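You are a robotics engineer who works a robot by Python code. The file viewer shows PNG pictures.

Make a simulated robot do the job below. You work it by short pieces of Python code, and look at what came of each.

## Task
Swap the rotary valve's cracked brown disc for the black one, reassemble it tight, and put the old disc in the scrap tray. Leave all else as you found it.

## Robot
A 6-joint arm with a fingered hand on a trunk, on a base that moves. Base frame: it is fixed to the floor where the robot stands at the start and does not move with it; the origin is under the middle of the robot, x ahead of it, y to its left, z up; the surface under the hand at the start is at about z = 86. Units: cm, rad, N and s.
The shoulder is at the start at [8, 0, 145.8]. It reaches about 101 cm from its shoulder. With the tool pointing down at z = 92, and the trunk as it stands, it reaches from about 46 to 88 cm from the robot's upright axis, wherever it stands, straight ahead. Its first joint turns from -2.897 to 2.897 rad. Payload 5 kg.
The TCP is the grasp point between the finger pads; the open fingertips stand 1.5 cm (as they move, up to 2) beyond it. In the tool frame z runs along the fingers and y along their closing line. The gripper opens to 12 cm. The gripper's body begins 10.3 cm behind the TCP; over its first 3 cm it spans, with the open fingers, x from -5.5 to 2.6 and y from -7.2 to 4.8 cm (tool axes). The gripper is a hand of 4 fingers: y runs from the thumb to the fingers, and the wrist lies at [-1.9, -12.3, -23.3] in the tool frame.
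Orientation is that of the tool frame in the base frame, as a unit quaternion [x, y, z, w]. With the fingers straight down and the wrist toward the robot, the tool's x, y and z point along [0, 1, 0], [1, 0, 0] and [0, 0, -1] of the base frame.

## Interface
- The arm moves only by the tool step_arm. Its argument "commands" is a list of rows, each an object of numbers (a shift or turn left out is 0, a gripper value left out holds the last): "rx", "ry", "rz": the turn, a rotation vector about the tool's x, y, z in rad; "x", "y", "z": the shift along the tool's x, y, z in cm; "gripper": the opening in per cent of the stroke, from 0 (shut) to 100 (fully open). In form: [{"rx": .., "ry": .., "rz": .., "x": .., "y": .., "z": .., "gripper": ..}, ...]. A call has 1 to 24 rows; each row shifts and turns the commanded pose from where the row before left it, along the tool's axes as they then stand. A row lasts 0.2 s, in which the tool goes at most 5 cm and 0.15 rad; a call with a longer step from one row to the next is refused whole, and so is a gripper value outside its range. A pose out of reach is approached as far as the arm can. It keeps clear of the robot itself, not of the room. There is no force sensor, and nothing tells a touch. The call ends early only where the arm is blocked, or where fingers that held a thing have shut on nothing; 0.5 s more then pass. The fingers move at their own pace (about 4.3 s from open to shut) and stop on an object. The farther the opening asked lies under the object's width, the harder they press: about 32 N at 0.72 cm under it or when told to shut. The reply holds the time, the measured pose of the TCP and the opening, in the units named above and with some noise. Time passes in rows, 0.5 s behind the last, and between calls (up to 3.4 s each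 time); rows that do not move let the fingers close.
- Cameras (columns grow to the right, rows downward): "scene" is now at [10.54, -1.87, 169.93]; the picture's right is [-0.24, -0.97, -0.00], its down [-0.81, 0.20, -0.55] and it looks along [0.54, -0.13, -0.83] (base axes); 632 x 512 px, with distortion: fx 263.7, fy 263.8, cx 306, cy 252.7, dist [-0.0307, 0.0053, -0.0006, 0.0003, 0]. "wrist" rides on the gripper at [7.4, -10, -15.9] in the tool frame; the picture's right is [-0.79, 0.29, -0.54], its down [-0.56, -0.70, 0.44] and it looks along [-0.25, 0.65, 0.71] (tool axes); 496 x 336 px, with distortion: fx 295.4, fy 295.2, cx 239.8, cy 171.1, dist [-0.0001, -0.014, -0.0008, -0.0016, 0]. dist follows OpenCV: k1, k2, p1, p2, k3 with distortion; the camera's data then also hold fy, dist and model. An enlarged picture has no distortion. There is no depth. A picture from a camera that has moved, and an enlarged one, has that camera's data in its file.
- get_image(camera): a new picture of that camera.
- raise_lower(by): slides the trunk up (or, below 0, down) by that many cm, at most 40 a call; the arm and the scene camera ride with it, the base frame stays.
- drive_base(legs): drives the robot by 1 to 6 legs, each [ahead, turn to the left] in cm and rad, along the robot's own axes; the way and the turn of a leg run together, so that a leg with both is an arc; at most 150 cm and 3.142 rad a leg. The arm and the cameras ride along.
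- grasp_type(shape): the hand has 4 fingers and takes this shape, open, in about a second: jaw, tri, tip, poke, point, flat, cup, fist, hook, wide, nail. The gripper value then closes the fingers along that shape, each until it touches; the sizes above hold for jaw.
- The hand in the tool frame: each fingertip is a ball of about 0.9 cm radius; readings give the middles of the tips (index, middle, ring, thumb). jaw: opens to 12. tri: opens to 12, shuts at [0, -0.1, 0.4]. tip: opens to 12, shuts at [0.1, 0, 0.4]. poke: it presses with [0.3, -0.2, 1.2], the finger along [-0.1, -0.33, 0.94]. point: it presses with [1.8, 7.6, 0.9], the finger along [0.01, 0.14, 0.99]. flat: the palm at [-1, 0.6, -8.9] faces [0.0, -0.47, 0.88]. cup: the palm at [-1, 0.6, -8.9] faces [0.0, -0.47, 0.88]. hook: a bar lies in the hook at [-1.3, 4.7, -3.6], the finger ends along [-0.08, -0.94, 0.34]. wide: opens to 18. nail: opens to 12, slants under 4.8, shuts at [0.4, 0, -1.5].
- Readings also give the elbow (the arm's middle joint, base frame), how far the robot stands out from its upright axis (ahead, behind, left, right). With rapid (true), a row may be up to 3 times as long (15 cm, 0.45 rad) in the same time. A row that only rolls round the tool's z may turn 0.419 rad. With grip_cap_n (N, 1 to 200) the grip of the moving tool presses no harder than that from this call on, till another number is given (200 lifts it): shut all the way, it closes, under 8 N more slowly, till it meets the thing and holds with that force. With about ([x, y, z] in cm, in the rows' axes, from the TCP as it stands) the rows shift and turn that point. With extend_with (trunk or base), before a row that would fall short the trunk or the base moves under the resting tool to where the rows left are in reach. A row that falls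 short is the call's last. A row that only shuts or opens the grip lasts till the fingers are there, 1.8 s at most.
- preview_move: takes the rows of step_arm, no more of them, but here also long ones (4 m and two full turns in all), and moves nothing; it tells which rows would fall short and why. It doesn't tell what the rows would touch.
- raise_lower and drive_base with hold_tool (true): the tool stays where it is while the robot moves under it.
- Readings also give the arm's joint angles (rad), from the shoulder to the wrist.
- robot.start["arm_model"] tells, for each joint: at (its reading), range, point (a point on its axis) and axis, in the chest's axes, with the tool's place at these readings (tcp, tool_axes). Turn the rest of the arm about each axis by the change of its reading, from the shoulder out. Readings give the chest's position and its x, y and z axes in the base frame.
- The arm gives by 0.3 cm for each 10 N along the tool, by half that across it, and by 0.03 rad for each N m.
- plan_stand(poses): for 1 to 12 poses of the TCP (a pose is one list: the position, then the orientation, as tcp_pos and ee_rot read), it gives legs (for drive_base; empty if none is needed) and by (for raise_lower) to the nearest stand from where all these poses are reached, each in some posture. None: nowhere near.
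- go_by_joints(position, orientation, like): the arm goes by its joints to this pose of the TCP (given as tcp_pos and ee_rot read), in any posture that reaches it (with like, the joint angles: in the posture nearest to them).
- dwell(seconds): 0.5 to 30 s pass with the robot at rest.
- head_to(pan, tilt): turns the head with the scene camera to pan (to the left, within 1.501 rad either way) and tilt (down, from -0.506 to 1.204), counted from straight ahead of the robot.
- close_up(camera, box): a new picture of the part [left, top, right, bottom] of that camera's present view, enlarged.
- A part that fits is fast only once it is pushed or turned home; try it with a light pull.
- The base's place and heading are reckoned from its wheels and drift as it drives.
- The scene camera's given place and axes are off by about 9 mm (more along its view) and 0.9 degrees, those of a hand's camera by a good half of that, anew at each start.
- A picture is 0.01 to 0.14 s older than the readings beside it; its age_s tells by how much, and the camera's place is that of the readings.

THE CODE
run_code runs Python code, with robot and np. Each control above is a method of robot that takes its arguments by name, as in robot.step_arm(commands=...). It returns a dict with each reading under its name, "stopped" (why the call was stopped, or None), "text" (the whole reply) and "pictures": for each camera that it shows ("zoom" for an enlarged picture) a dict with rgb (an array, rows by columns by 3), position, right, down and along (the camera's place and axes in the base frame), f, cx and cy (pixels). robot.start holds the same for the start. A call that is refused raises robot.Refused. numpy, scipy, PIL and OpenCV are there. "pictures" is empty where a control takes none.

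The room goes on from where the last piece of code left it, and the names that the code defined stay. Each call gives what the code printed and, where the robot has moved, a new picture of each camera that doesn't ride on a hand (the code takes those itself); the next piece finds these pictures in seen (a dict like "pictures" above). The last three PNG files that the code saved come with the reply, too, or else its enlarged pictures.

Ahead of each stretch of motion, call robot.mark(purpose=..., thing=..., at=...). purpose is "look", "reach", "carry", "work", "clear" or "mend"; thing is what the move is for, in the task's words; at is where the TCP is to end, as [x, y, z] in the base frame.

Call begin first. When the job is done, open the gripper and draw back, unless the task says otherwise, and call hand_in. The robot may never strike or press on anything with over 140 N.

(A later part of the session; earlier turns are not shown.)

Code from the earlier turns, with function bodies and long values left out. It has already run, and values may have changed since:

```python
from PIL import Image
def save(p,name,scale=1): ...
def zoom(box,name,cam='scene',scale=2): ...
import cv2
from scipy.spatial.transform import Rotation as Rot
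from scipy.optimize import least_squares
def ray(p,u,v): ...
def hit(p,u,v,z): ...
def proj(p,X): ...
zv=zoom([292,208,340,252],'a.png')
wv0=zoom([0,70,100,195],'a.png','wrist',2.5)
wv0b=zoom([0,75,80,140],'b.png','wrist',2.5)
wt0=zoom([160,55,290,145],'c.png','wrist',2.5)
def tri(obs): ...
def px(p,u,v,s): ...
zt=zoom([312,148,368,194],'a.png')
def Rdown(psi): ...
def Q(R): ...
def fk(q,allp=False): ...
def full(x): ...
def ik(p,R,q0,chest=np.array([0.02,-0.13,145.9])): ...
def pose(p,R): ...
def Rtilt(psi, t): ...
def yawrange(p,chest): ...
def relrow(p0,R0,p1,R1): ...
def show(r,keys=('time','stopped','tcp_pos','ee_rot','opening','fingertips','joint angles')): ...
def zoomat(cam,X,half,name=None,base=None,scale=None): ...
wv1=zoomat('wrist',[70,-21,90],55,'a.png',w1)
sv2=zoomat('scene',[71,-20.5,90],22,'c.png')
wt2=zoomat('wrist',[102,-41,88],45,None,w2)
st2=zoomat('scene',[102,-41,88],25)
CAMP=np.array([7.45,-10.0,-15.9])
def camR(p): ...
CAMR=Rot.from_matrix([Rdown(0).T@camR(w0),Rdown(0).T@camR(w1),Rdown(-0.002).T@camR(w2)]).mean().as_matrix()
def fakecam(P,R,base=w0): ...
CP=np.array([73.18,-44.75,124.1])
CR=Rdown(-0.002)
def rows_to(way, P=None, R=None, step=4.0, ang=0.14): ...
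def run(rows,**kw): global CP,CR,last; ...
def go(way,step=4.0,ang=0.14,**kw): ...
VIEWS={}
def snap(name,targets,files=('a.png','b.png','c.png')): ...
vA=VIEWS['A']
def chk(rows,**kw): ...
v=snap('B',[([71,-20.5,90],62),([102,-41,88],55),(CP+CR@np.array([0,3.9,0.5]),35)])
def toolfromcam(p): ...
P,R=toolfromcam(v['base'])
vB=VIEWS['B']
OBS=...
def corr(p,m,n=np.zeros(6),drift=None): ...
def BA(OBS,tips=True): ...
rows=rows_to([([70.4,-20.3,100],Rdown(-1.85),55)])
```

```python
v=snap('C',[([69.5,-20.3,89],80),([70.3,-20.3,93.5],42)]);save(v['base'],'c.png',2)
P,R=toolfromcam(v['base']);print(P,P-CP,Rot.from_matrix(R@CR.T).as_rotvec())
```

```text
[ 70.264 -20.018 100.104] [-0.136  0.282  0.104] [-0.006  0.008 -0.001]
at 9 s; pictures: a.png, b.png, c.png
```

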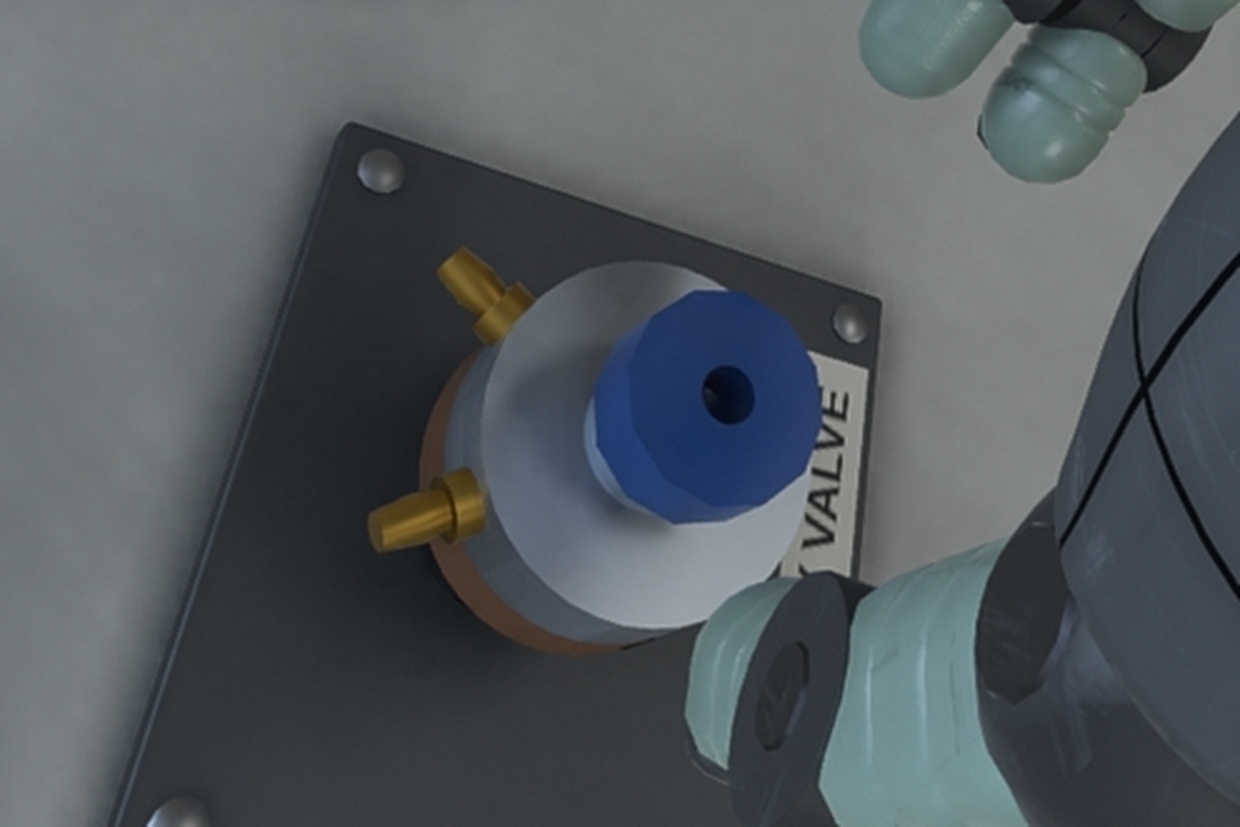

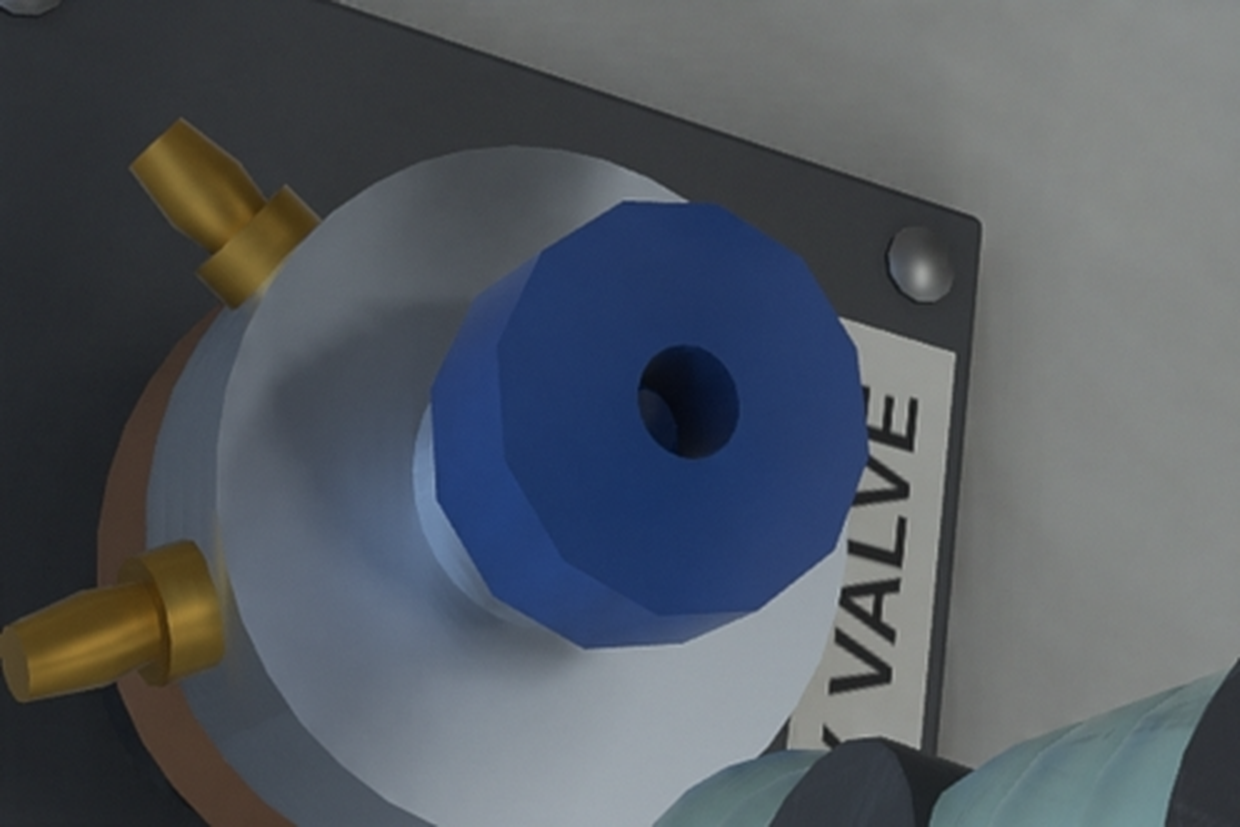

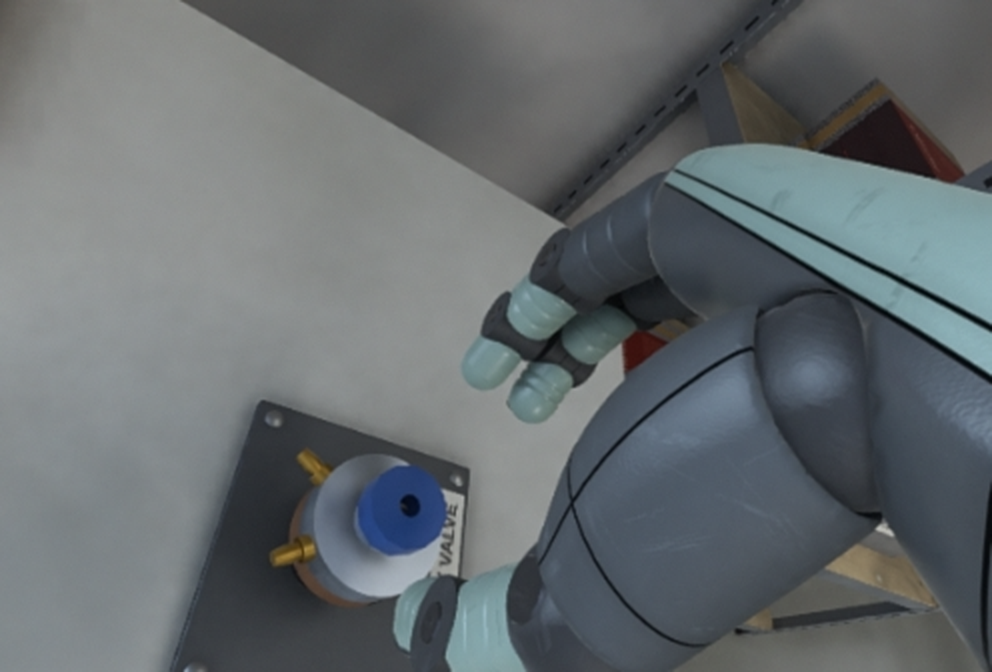

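```python
vC=VIEWS['C']
OBS+=[('C','w',0,vC['z'][0],2.5,dict(nut=(728.5,394),rFR=(381,171),rNR=(851,323),lBR=(868,368))),('C','w',0,vC['z'][1],2.5,dict(nut=(689,401.5),rNR=(921,264),lBR=(955,352)))]
ba=BA(OBS)
from scipy.ndimage import map_coordinates,gaussian_filter
X=ba['X'];ex=(X['rFL']-X['rNL']+X['rFR']-X['rNR']);ey=X['rFL']-X['rFR']+X['rNL']-X['rNR']
TH=(np.arctan2(ex[1],ex[0])+np.arctan2(-ey[0],ey[1]))/2;print('plate yaw',TH)
def Rz(a): return Rot.from_rotvec([0,0,a]).as_matrix()
VO=np.r_[X['nut'][:2],X['rFL'][2]-0.03];VR=Rz(TH)
for k in X: print(k,VR.T@(X[k]-VO))
def circ(c,r,n=60,a0=0,a1=2*np.pi):
    a=np.linspace(a0,a1,n,endpoint=False);N=np.stack([np.cos(a),np.sin(a),0*a],1)
    return np.array(c)+r*N,np.stack([-np.sin(a),np.cos(a),0*a],1),N
def line(a,b,n,N=(0,0,1),e=0.08):
    a=np.array(a,float);b=np.array(b,float);t=np.linspace(e,1-e,n)[:,None];d=(b-a)/np.linalg.norm(b-a)
    return a+(b-a)*t,np.tile(d,(n,1)),np.tile(np.array(N,float),(n,1))
def poly(c,r,ph,k=12,n=4):
    L=[]
    for i in range(k):
        a,b=ph+2*np.pi*i/k,ph+2*np.pi*(i+1)/k
        L.append(line(np.array(c)+r*np.array([np.cos(a),np.sin(a),0]),np.array(c)+r*np.array([np.cos(b),np.sin(b),0]),n,(np.cos((a+b)/2),np.sin((a+b)/2),0),0.15))
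    return tuple(np.concatenate(z) for z in zip(*L))
G=dict(lx0=-7.25,lx1=-5.68,ly=4.7,px0=-7.6,px1=5.05,py=6.5,rx0=-6.6,rx1=4.1,ry=5.6,rr=0.45,rz=0.03,Rc=2.65,zc=5.95,zd=4.2,z0=2.85,hx=-1.9,hy=0,hr=0.29,Rn=1.52,zn=8.38,zk=7.2,ph=0.0,nr=0.4,ccx=0,ccy=0,ncx=0,ncy=0,dcx=0,dcy=0)
def plate(g):
    C={}
    C['lab0']=line([g['lx0'],-g['ly'],0],[g['lx0'],g['ly'],0],24)+('all',)
    C['lab1']=line([g['lx1'],-g['ly'],0],[g['lx1'],g['ly'],0],24)+('all',)
    for s in (-1,1):
        C['labs%d'%s]=line([g['lx0'],s*g['ly'],0],[g['lx1'],s*g['ly'],0],8,e=.15)+('all',)
        C['ps%d'%s]=line([g['px0'],s*g['py'],-.03],[g['px1'],s*g['py'],-.03],30,(0,s,0),.04)+('back',)
        for k in ('rx0','rx1'): C['r%s%d'%(k,s)]=circ([g[k],s*g['ry'],g['rz']],g['rr'],12)+('all',)
    C['p0']=line([g['px0'],-g['py'],-.03],[g['px0'],g['py'],-.03],30,(-1,0,0),.04)+('back',)
    C['p1']=line([g['px1'],-g['py'],-.03],[g['px1'],g['py'],-.03],30,(1,0,0),.04)+('back',)
    return C
def stack(g):
    C={}
    C['captop']=circ([g['ccx'],g['ccy'],g['zc']],g['Rc'])+('all',)
    C['capbot']=circ([g['ccx'],g['ccy'],g['zd']],g['Rc'])+('front',)
    C['discbot']=circ([g['dcx'],g['dcy'],g['z0']],g['Rc'])+('front',)
    C['hole']=circ([g['hx'],g['hy'],g['zc']],g['hr'],16)+('all',)
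    return C
def nutm(g):
    C={}
    C['nuttop']=poly([g['ncx'],g['ncy'],g['zn']],g['Rn'],g['ph'])+('all',)
    C['nutbot']=poly([g['ncx'],g['ncy'],g['zk']],g['Rn'],g['ph'])+('front',)
    C['nuthole']=circ([g['ncx'],g['ncy'],g['zn']],g['nr'],24)+('all',)
    return C
def place(C,O,R): return {k:(c[0]@R.T+O,c[1]@R.T,c[2]@R.T,c[3]) for k,c in C.items()}
def valve(g): return place({**plate(g),**stack(g),**nutm(g)},VO,VR)
def vis(c,cam,occ=()):
    P,T,N,mode=c;d=np.array(cam['position'])-P;dn=d/np.linalg.norm(d,axis=1)[:,None];s=(dn*N).sum(1)
    m=np.ones(len(P),bool) if mode=='all' else (s>0.04 if mode=='front' else s<-0.02)
    for (cx,cy,r,za,zb) in occ:
        for z in np.linspace(za,zb,5):
            t=(z-P[:,2])/d[:,2];Qp=P+d*t[:,None]
            m&=~((z>P[:,2]+.05)&(np.hypot(Qp[:,0]-cx,Qp[:,1]-cy)<r))
    return m
def overlay(cam,C,name,s=None,occ=(),E=None):
    s=s or (2.5 if cam['rgb'].shape[1]<600 else 2)
    im=cv2.resize(cam['rgb'],None,fx=s,fy=s,interpolation=cv2.INTER_CUBIC);im=(255*(im/255.)**0.75).astype(np.uint8)
    for k,c in C.items():
        m=vis(c,cam,occ)
        if m.any():
            for u,w in (proj(cam,c[0][m])+.5)*s-.5:
                if abs(u)<5000 and abs(w)<5000: cv2.circle(im,(int(u*16),int(w*16)),24,(255,0,0),-1,cv2.LINE_AA,4)
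    if E:
        for k,(ii,uv,nn,w) in E.items():
            for u,w in (uv+.5)*s-.5: cv2.circle(im,(int(u*16),int(w*16)),18,(0,255,0),-1,cv2.LINE_AA,4)
    Image.fromarray(im).save(name)
OCC=[(VO[0],VO[1],2.6,VO[2]+2.85,VO[2]+5.95),(VO[0],VO[1],1.58,VO[2]+7.2,VO[2]+8.4),(VO[0],VO[1],1.8,VO[2],VO[2]+3)]
overlay(corr(vC['z'][0],ba['w'],ba['N']['C']),valve(G),'a.png',occ=OCC)
overlay(corr(zv,ba['s'],ba['N']['s0'],ba['dr']),valve(G),'b.png',occ=OCC)
```

```text
cost 61.991374960025695 111
w [-0.151  0.242  1.36   0.006  0.005  0.007] [0.077 0.087 0.158 0.003 0.003 0.003]
s [-0.602  0.219 -1.271 -0.017  0.013  0.   ] [0.335 0.247 0.356 0.003 0.003 0.004]
drift [0.046 0.11  0.002]
A [ 0.092 -0.026  0.061 -0.002 -0.003  0.001]
B [-0.057  0.027 -0.031  0.001  0.001 -0.001]
C [-0.043 -0.042 -0.011  0.001  0.    -0.   ]
s0 [-0.017  0.007  0.009 -0.     0.    -0.001]
s2 [ 0.008  0.004  0.003 -0.     0.     0.   ]
w0 [-0.01   0.021 -0.003  0.001  0.     0.   ]
w1 [ 0.03  -0.023 -0.022 -0.002 -0.001  0.   ]
w2 [-0.002  0.034 -0.006  0.002  0.001 -0.   ]
cor [115.306 -54.852  85.691] [0.294 0.237 0.303]
hole [ 68.412 -20.277  92.678] [0.091 0.106 0.17 ]
lBL [ 63.217 -15.425  86.715] [0.146 0.13  0.256]
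lBR [ 62.973 -24.845  86.667] [0.097 0.122 0.189]
lTL [ 64.809 -15.475  86.758] [0.146 0.126 0.256]
lTR [ 64.541 -24.891  86.717] [0.093 0.117 0.189]
nut [ 70.32  -20.337  95.086] [0.086 0.1   0.16 ]
rFL [ 74.582 -14.835  86.738] [0.103 0.105 0.191]
rFR [ 74.275 -26.044  86.735] [0.076 0.095 0.191]
rNL [ 63.877 -14.538  86.737] [0.117 0.126 0.191]
rNR [ 63.548 -25.742  86.738] [0.095 0.12  0.19 ]
tBL [ 93.136 -37.209  86.7  ] [0.121 0.123 0.225]
tBR [ 94.604 -45.133  86.669] [0.145 0.143 0.235]
tTL [ 93.174 -37.22   88.647] [0.12  0.122 0.216]
tTR [ 94.643 -45.111  88.628] [0.144 0.141 0.226]
plate yaw -0.02815457483913739
cor [ 45.939 -33.235  -1.018]
hole [-1.909  0.006  5.97 ]
lBL [-7.238  4.709  0.007]
lBR [-7.217 -4.714 -0.041]
lTL [-5.646  4.704  0.05 ]
lTR [-5.649 -4.715  0.008]
nut [0.    0.    8.378]
rFL [4.105 5.619 0.03 ]
rFR [ 4.114 -5.594  0.027]
rNL [-6.604  5.615  0.029]
rNR [-6.618 -5.594  0.03 ]
tBL [ 23.281 -16.223  -0.008]
tBR [ 24.972 -24.103  -0.039]
tTL [ 23.319 -16.233   1.938]
tTR [ 25.01 -24.08   1.92]
at 9 s; pictures: a.png, b.png
```

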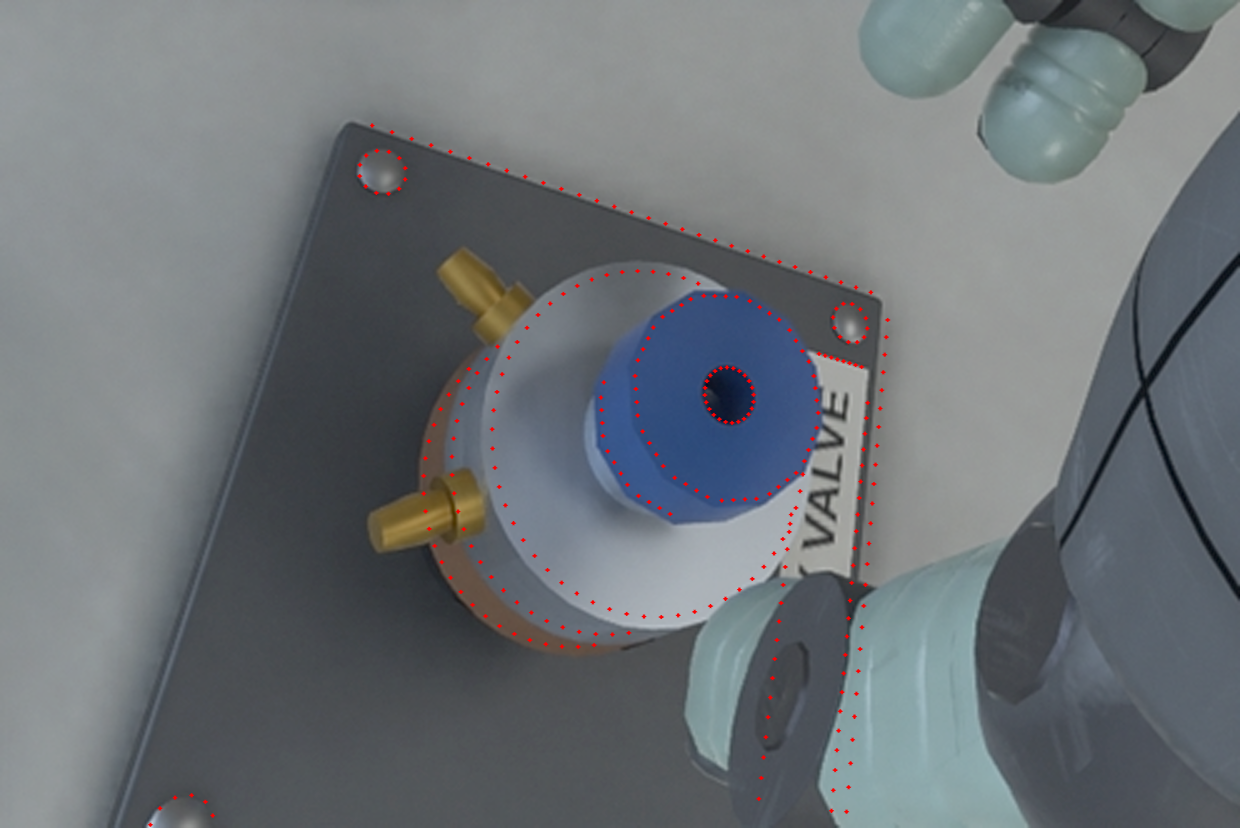

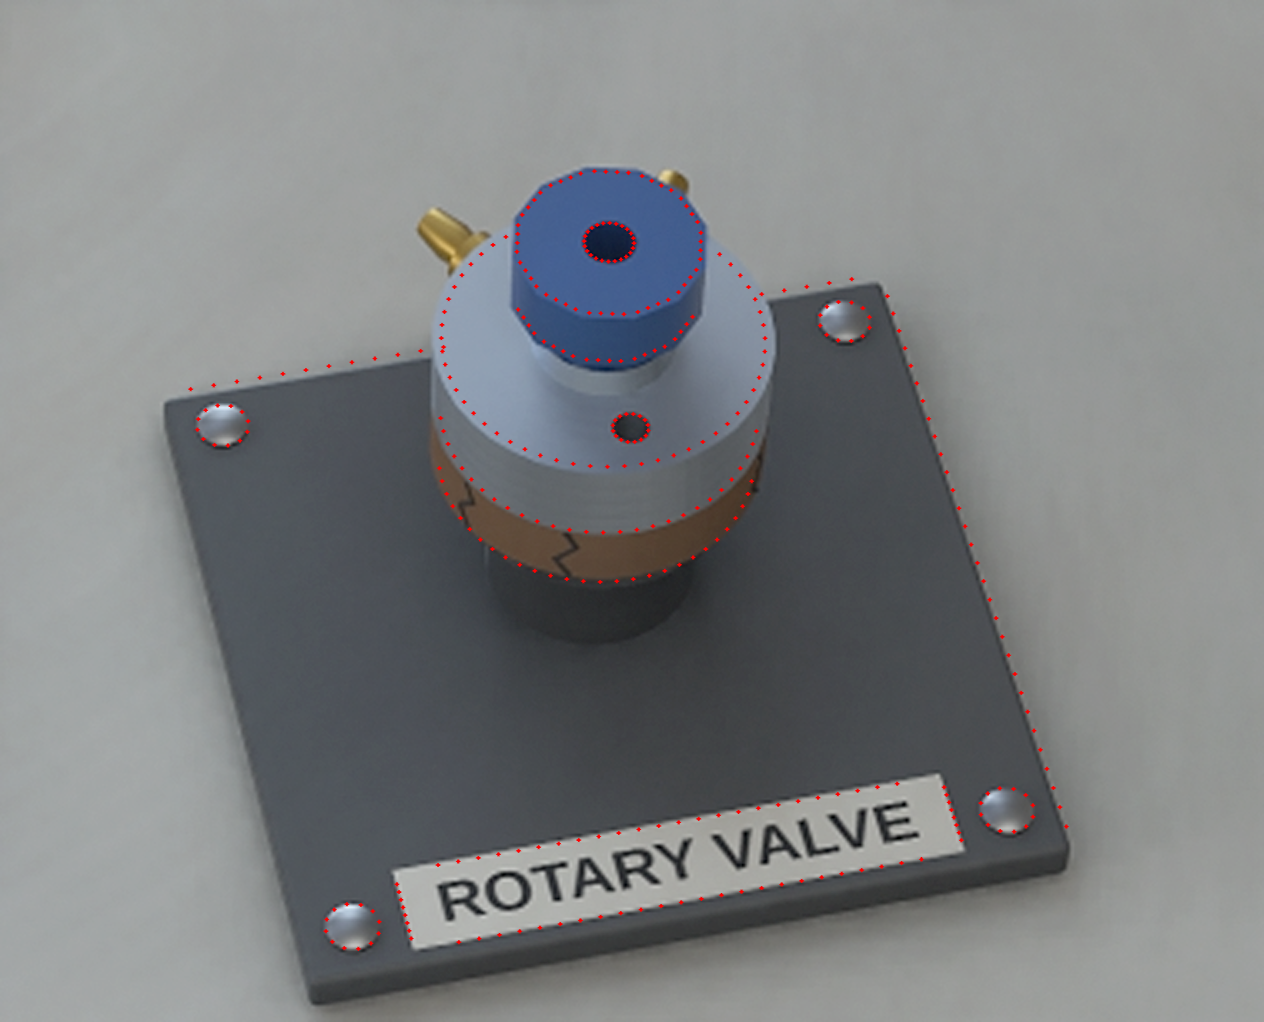

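```python
_gc={}
def grads(cam):
    k=id(cam['rgb'])
    if k not in _gc:
        im=255*(cam['rgb']/255.)**0.8
        _gc[k]=(cam['rgb'],[gaussian_filter(im[...,c],0.9,order=(0,1)) for c in range(3)],[gaussian_filter(im[...,c],0.9,order=(1,0)) for c in range(3)])
    return _gc[k][1:]
def edges(cam,C,rng,occ=(),thr=1.5,mask=None):
    gx,gy=grads(cam);H,W=cam['rgb'].shape[:2];E={}
    t=np.arange(-rng,rng+.01,0.25)
    for k,c in C.items():
        m=vis(c,cam,occ);uv=proj(cam,c[0]);tg=proj(cam,c[0]+1e-3*c[1])-uv;tg/=np.linalg.norm(tg,axis=1)[:,None]+1e-12
        nn=np.stack([-tg[:,1],tg[:,0]],1)
        m&=(uv[:,0]>3)&(uv[:,0]<W-4)&(uv[:,1]>3)&(uv[:,1]<H-4)
        if mask is not None: m&=mask(cam,uv,k)
        ii=np.where(m)[0]
        if not len(ii): continue
        S=uv[ii,None,:]+t[None,:,None]*nn[ii,None,:];gn=0;gt=0
        for ch in range(3):
            a=0;b=0
            for o in (-1.2,0,1.2):
                So=S+o*tg[ii,None,:]
                a=a+map_coordinates(gx[ch],[So[...,1],So[...,0]],order=3,mode='nearest',prefilter=False)/3;b=b+map_coordinates(gy[ch],[So[...,1],So[...,0]],order=3,mode='nearest',prefilter=False)/3
            gn=gn+(a*nn[ii,0:1]+b*nn[ii,1:2])**2;gt=gt+(a*tg[ii,0:1]+b*tg[ii,1:2])**2
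        gn=np.sqrt(gn);gt=np.sqrt(gt)
        pk=np.zeros_like(gn,bool);pk[:,1:-1]=(gn[:,1:-1]>=gn[:,:-2])&(gn[:,1:-1]>gn[:,2:])
        sc=np.where(pk&(gn>thr)&(gt<0.45*gn),np.sqrt(gn)*np.exp(-0.5*(t/rng*1.2)**2),0)
        j=sc.argmax(1);ok=sc.max(1)>0
        if not ok.any(): continue
        a=np.where(ok)[0];j=j[ok];y0,y1,y2=gn[a,j-1],gn[a,j],gn[a,j+1]
        tt=t[j]+0.25*0.5*(y0-y2)/(y0-2*y1+y2-1e-9)
        E[k]=(ii[ok],uv[ii[ok]]+tt[:,None]*nn[ii[ok]],nn[ii[ok]],np.full(ok.sum(),0.4 if k.startswith('rrx') else 1.))
    return E
def eres(cam,C,E):
    if not E: return np.zeros(0)
    P=np.concatenate([C[k][0][e[0]] for k,e in E.items()]);uv,nn,w=[np.concatenate([e[i] for e in E.values()]) for i in (1,2,3)]
    return ((proj(cam,P)-uv)*nn).sum(1)*w
def rob(r,s=0.35): return np.sign(r)*np.sqrt(2*np.log1p(0.5*(r/s)**2))
def efit(build,x0,prior,rngs=(6,3,2),occ=(),mask=None,thr=1.5,xp=None,quiet=False):
    # build(x)-> list of (cam,curves); prior: sd of each x about xp
    x=np.array(x0,float);xp=x.copy() if xp is None else np.array(xp,float);prior=np.array(prior,float)
    for rg in rngs:
        Es=[edges(c,C,rg,occ(x) if callable(occ) else occ,thr,mask) for c,C in build(x)]
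        sc=max(0.35,rg/5)
        f=lambda x:np.concatenate([rob(eres(c,C,E),sc) for (c,C),E in zip(build(x),Es)]+[(x-xp)/prior])
        s=least_squares(f,x,x_scale=prior,max_nfev=30);x=s.x
    rs=[eres(c,C,E) for (c,C),E in zip(build(x),Es)]
    if not quiet: print('edges',[(len(r),round(float(np.median(abs(r))),2)) for r in rs if len(r)])
    return x,np.sqrt(np.diag(np.linalg.inv(s.jac.T@s.jac))),Es
def nudge(cam,n,about=None):
    # move camera by a rigid motion about a point
    about=VO+[0,0,6] if about is None else about
    D=Rot.from_rotvec(n[3:]).as_matrix();c=dict(cam);c['position']=D@(np.array(cam['position'])-about)+about+n[:3]
    for k in ('right','down','along'): c[k]=D@np.array(cam[k])
    return c
G.update(Rc=2.8,zd=4.25,z0=3.0,Rn=1.6,zk=7.1,py=6.4,px0=-7.42,px1=4.9,ph=0.1,lx0=-7.22,lx1=-5.64)
sets=[('s0',[zv],'s',1),('s2',[sv2],'s',0),('w0',[wv0,wv0b],'w',1),('w1',[wv1],'w',1),('B',[vB['z'][0]],'w',0),('C',vC['z'][:2],'w',0)]
cams0=[[corr(p,ba[c],ba['N'][i],ba['dr'] if pre else None) for p in ps] for i,ps,c,pre in sets]
keys=[k for k in G if k not in('ncx','ncy')]
def build(x):
    g=dict(G);g.update(zip(keys,x));C=valve(g);n=x[len(keys):].reshape(-1,6)
    return [(nudge(c,n[i]),C) for i,cs in enumerate(cams0) for c in cs]
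import time;t0=time.time()
x,sd,Es=efit(build,np.r_[[G[k] for k in keys],np.zeros(6*len(sets))],np.r_[[0.3]*len(keys),([.03]*3+[.003]*3)*len(sets)],(4,2.5,1.5),OCC)
for k,a,b in zip(keys,x,sd): print(k,round(a,3),round(b,3),end=' | ')
print(x[len(keys):].reshape(-1,6),time.time()-t0)
G.update(zip(keys,x));B_=build(x)
overlay(*B_[-1],'a.png',occ=OCC,E=Es[-1]);overlay(*B_[3],'b.png',occ=OCC,E=Es[3]);CAMS_FIT=[b[0] for b in B_]
```

```text
edges [(358, 0.1), (368, 0.1), (296, 0.12), (243, 0.13), (267, 0.12), (303, 0.15), (274, 0.1), (220, 0.13)]
lx0 -7.203 0.005 | lx1 -5.587 0.005 | ly 4.712 0.002 | px0 -7.433 0.007 | px1 4.954 0.007 | py 6.463 0.003 | rx0 -6.595 0.008 | rx1 4.139 0.009 | ry 5.604 0.004 | rr 0.44 0.002 | rz 0.089 0.009 | Rc 2.805 0.001 | zc 6.017 0.007 | zd 4.411 0.006 | z0 3.203 0.006 | hx -1.899 0.003 | hy -0.001 0.002 | hr 0.293 0.001 | Rn 1.604 0.001 | zn 8.423 0.008 | zk 7.219 0.008 | ph -0.0 0.002 | nr 0.423 0.001 | ccx 0.001 0.002 | ccy -0.001 0.001 | dcx 0.004 0.003 | dcy 0.0 0.002 | [[ 0.016  0.005  0.04  -0.    -0.002  0.001]
 [ 0.034 -0.01   0.007 -0.    -0.001 -0.001]
 [ 0.039  0.027  0.01  -0.003 -0.004  0.001]
 [ 0.019  0.007  0.042 -0.002 -0.003  0.001]
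 [-0.007 -0.028 -0.042 -0.001  0.001  0.   ]
 [-0.023 -0.022 -0.001 -0.001 -0.002  0.001]] 9.19910454750061
at 9 s; pictures: a.png, b.png
```

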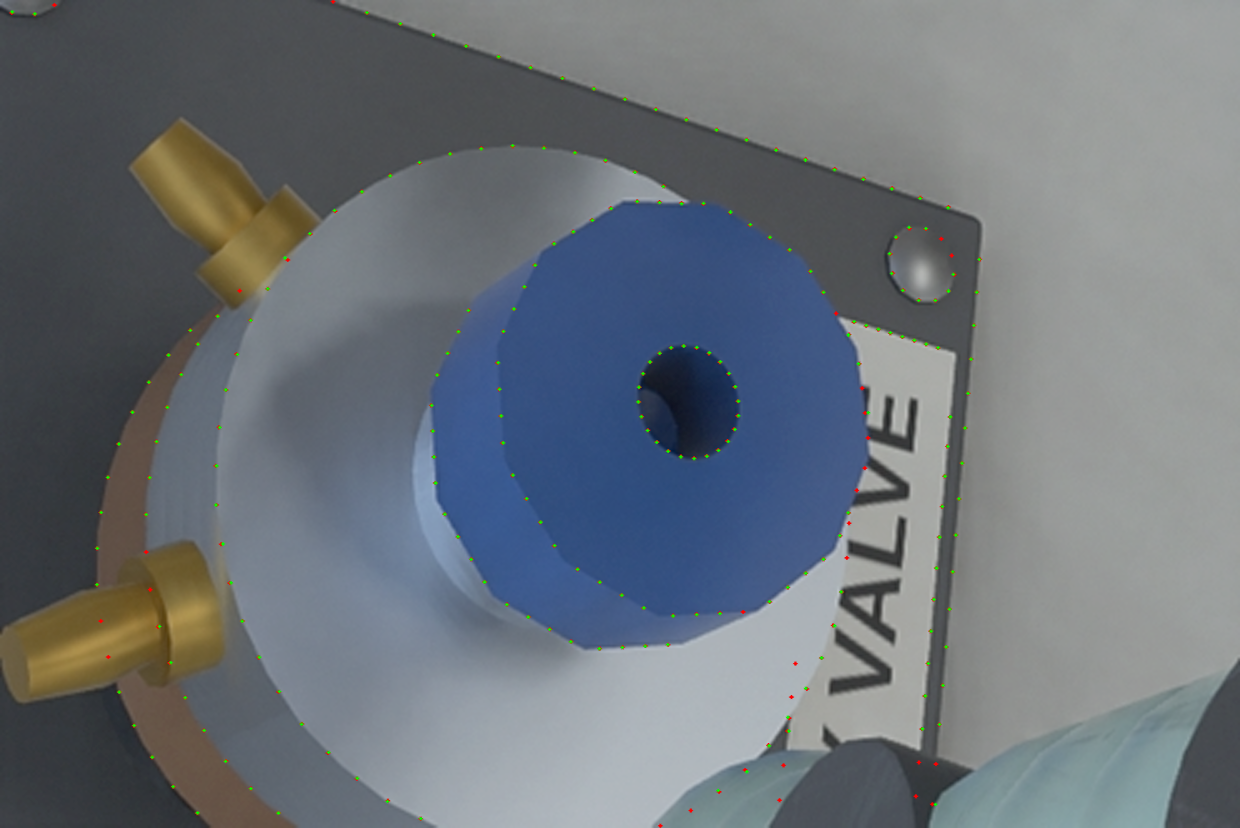

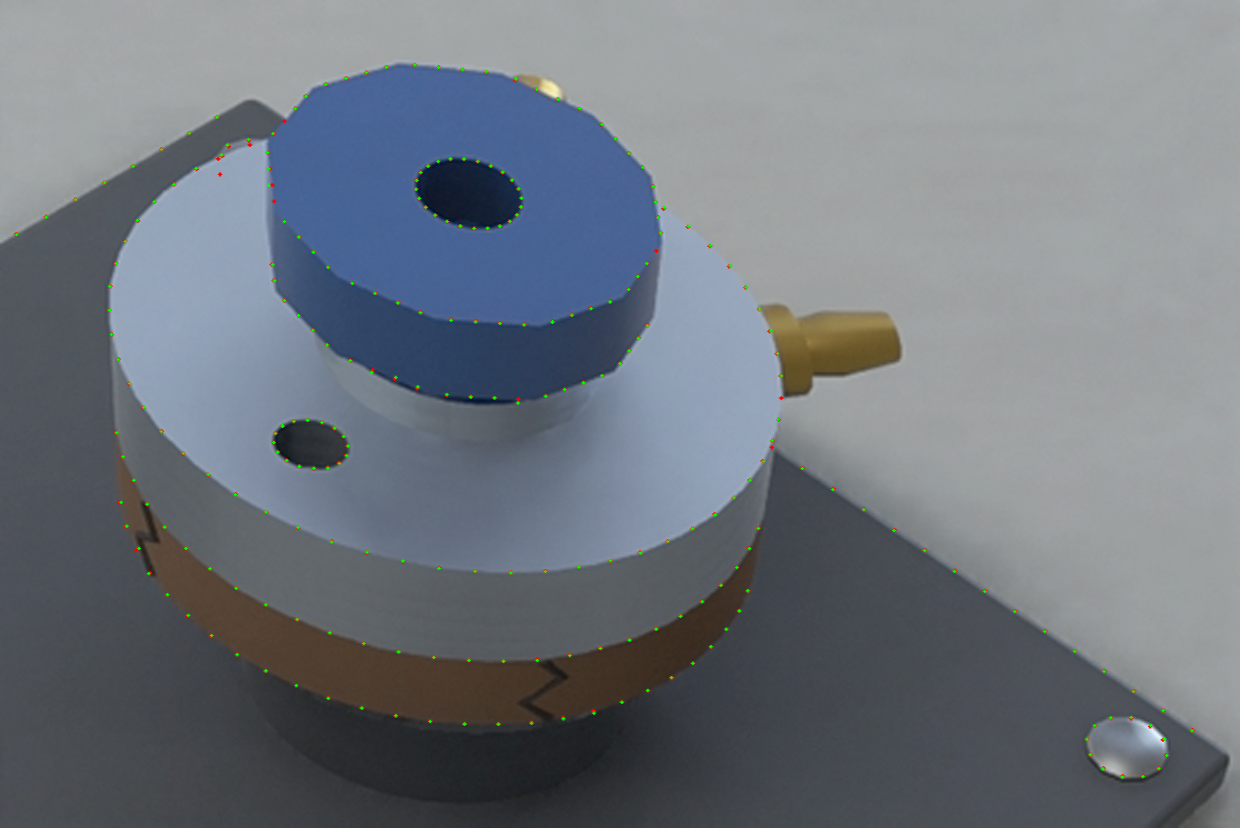

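```python
G.update(ccx=0,ccy=0,dcx=0,dcy=0)
MW=ba['w'].copy();MS=ba['s'].copy()
TCP_C=CAMP+CAMR@MW[:3];TCR_C=CAMR@Rot.from_rotvec(MW[3:]).as_matrix()
def truetool(c):
    R=camR(c)@TCR_C.T;return np.array(c['position'])-R@TCP_C,R
def yawof(R): return np.arctan2(R[1,1],R[0,1])
def camat(p,P,R):
    c=dict(p);M=R@TCR_C;c.update(position=P+R@TCP_C,right=M[:,0],down=M[:,1],along=M[:,2]);return c
P,R=truetool(CAMS_FIT[-1]);print(P,P-CP,Rot.from_matrix(R@CR.T).as_rotvec(),VO)
rows=rows_to([(VO+[0.05,-0.05,8.3],Rdown(-1.861),40,2.5)])
if chk(rows): run(rows)
chk([dict(rz=-0.2)]*17)
```

```text
[ 70.182 -20.07  100.09 ] [-0.218  0.23   0.09 ] [-0.006  0.006  0.   ] [ 70.32  -20.337  86.708]
preview: every row is in reach
{'time': 9.8, 'stopped': None, 'tcp_pos': [70.29, -20.32, 95.24], 'ee_rot': [0.99, -0.141, 0.0, -0.001], 'opening': 4.97, 'fingertips': [[1.14, 3.31, 0.49], [-1.13, 3.35, 0.45], [-3.3, -0.83, -6.53], [-0.05, -3.47, 0.39]], 'joint angles': [0.175, 0.234, 0.0, 1.552, -0.661, -1.808, 1.529]} yaw -1.854 zaxis [ 0.     0.002 -1.   ]
   cmd [ 70.37  -20.387  95.008] yaw -1.861 err [-0.08   0.067  0.232] [ 0.002 -0.     0.007] chest [17.32, 0.05, 153.81]
preview: every row is in reach
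at 10 s; pictures: scene
```

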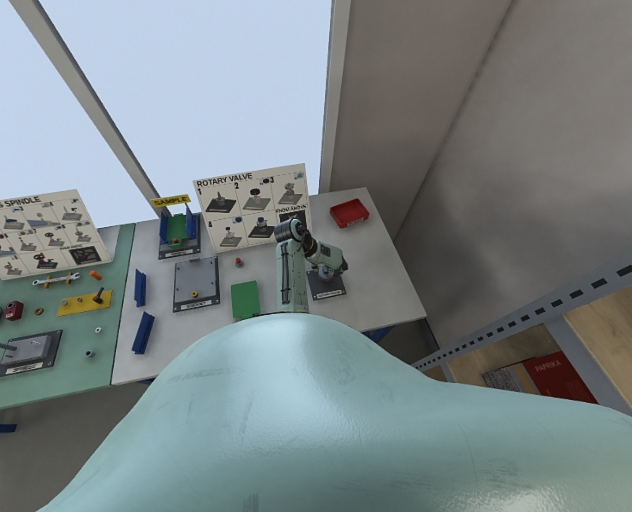

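```python
def handmask(cam,uv,k):
    if cam['rgb'].shape[1]>600: return np.ones(len(uv),bool)
    # thumb's base and palm, in the plain picture's pixels
    b=(uv-[cam['cx'],cam['cy']])/cam['f']*295.4+[239.8,171.1]
    pg=np.array([[496,60],[335,65],[262,115],[238,150],[300,185],[280,215],[262,275],[225,285],[215,336],[496,336]],np.float32)
    return np.array([cv2.pointPolygonTest(pg,(float(a),float(c)),False)<0 for a,c in b])
def locnut(name,dz=0,ph=0,rngs=(8,5,3,1.5),files=('a.png','b.png')):
    v=snap(name,[(VO+[-1,0,2],85),(VO+[0,0,7.3+dz],45)],())
    cs=[corr(p,MW) for p in v['z']]
    def build(x):
        g=dict(G);g['zn']+=x[6];g['zk']+=x[6];g['ph']=x[7];g['ncx']=x[8];g['ncy']=x[9];C=valve(g)
        return [(nudge(c,x[:6]),C) for c in cs]
    occ=lambda x:[OCC[0],OCC[2],(VO[0],VO[1],1.58,VO[2]+7.2+x[6],VO[2]+8.4+x[6])]
    x,sd,Es=efit(build,np.r_[np.zeros(6),dz,ph,0,0],[.15]*3+[.004]*3+[.3,.3,.05,.05],rngs,occ,handmask)
    B=build(x)
    for b,E,f in zip(B,Es,files): overlay(*b,f,occ=occ(x),E=E)
    P,R=truetool(B[0][0]);v['P']=P;v['R']=R;v['cams']=[b[0] for b in B];v['x']=x
    print('nudge',x[:6],'| tool-VO',P-VO,'tool-cmd',P-CP,'rot',Rot.from_matrix(R@CR.T).as_rotvec(),'\n nut dz %.3f ph %.3f xy'%(x[6],x[7]),x[8:],'nut mid in tool',R.T@(VO+VR@[x[8],x[9],7.82+x[6]]-P))
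    return v
v=locnut('D')
sD=zoomat('scene',VO+[0,0,8],22,'c.png')
```

```text
edges [(208, 0.12), (168, 0.11)]
nudge [-0.025 -0.085 -0.012 -0.     0.003  0.   ] | tool-VO [-0.012  0.036  8.362] tool-cmd [-0.062  0.086  0.062] rot [0.001 0.003 0.006] 
 nut dz -0.024 ph 0.002 xy [-0.005 -0.006] nut mid in tool [0.02  0.038 0.566]
at 10 s; pictures: a.png, b.png, c.png
```

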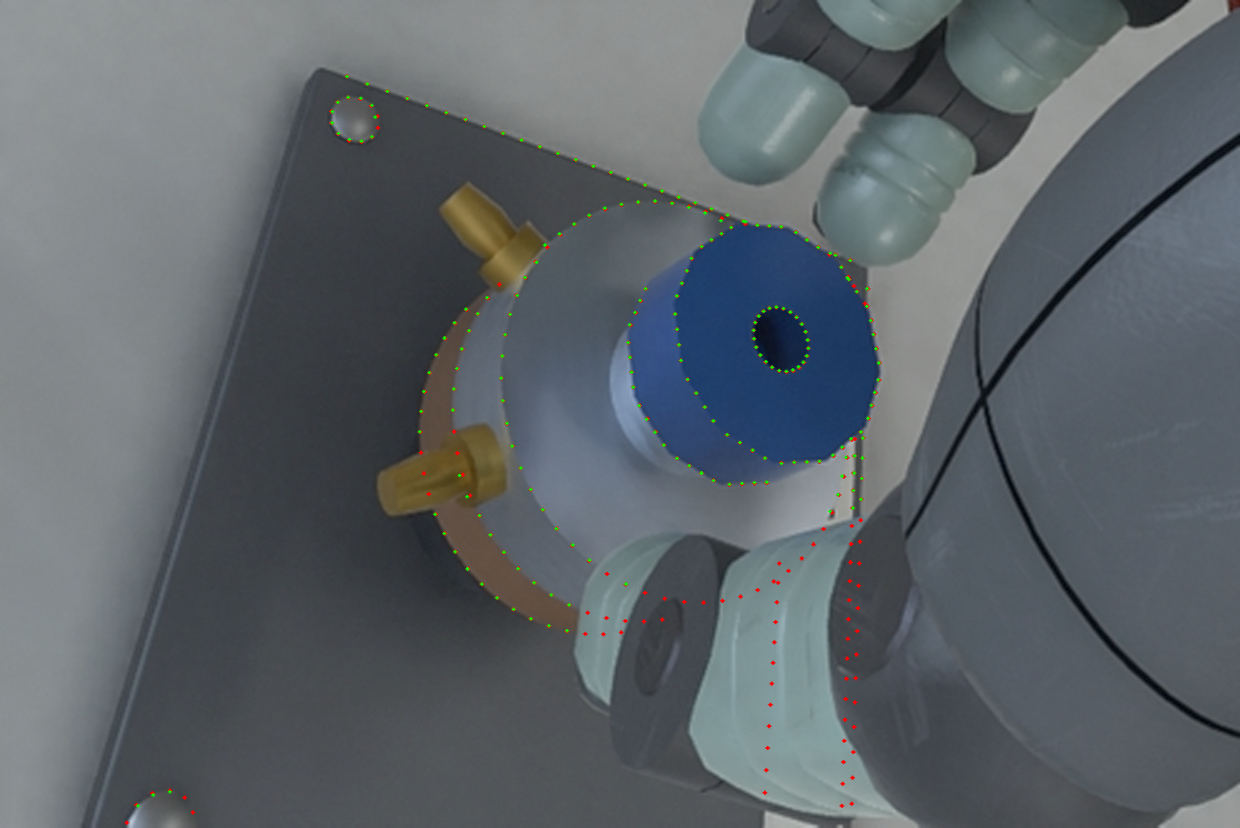

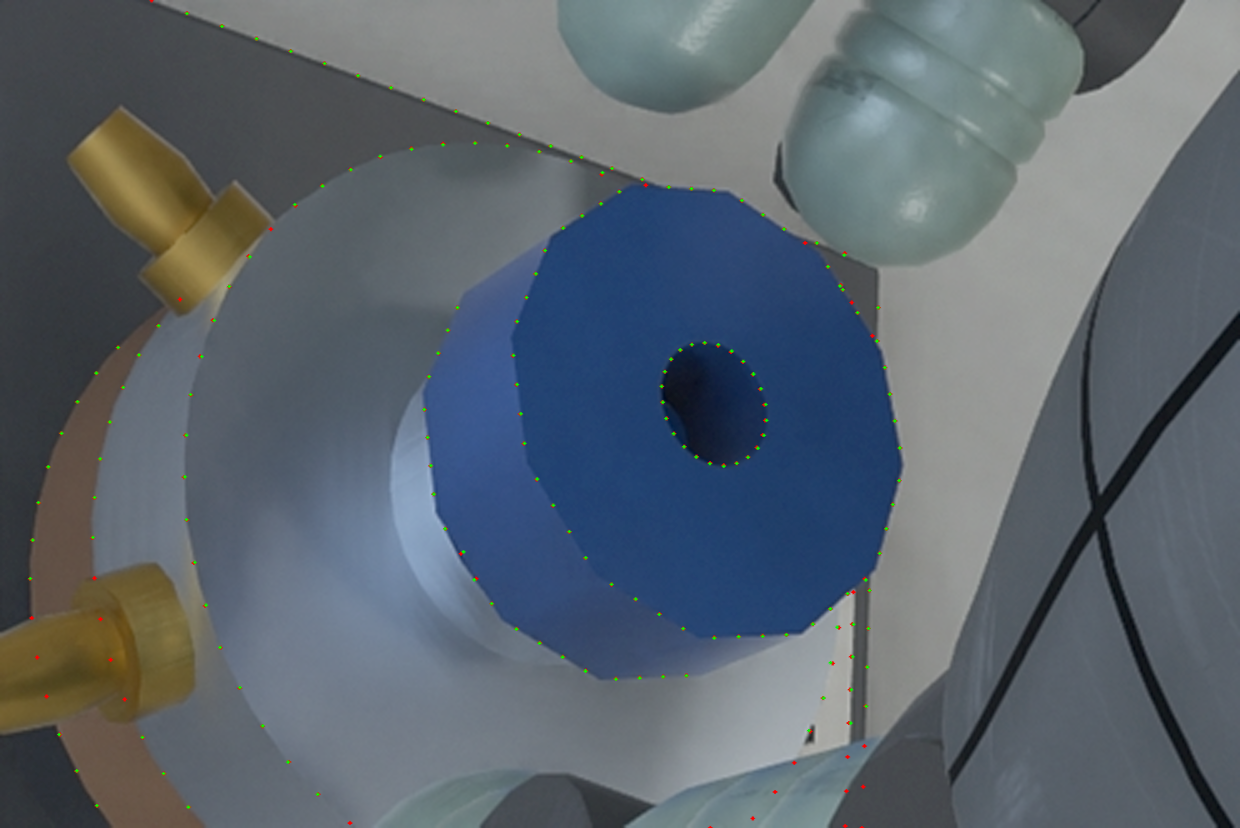

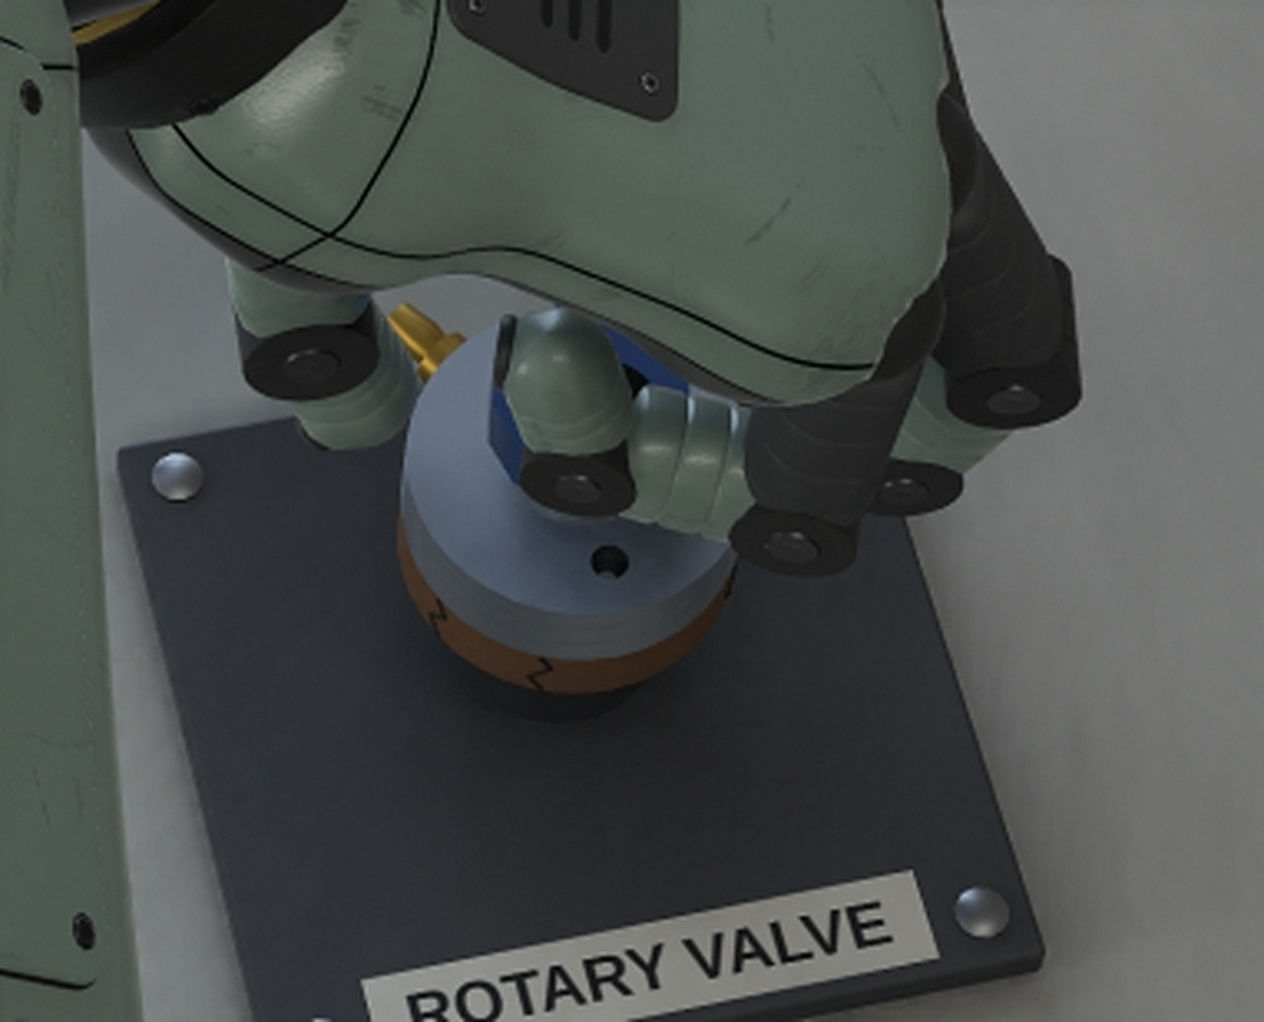

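```python
run([dict(z=0.12,gripper=0),dict(gripper=0)])
v=locnut('D1')
```

```text
{'time': 10.7, 'stopped': None, 'tcp_pos': [70.27, -20.43, 95.02], 'ee_rot': [0.99, -0.141, 0.0, -0.001], 'opening': 2.32, 'fingertips': [[1.25, 2.14, 0.62], [-1.08, 2.09, 0.68], [-3.3, -0.83, -6.53], [-0.04, -2.32, 0.36]], 'joint angles': [0.175, 0.232, 0.0, 1.548, -0.661, -1.805, 1.532]} yaw -1.854 zaxis [ 0.     0.002 -1.   ]
   cmd [ 70.37  -20.387  94.888] yaw -1.861 err [-0.1   -0.043  0.132] [ 0.002 -0.     0.007] chest [17.32, 0.02, 153.81]
edges [(183, 0.12), (140, 0.15)]
nudge [-0.038  0.003 -0.073 -0.002  0.004  0.001] | tool-VO [-0.025  0.049  8.279] tool-cmd [-0.075  0.099  0.099] rot [0.    0.003 0.006] 
 nut dz -0.000 ph 0.005 xy [0.011 0.   ] nut mid in tool [0.049 0.037 0.459]
at 11 s; pictures: scene, a.png, b.png
```

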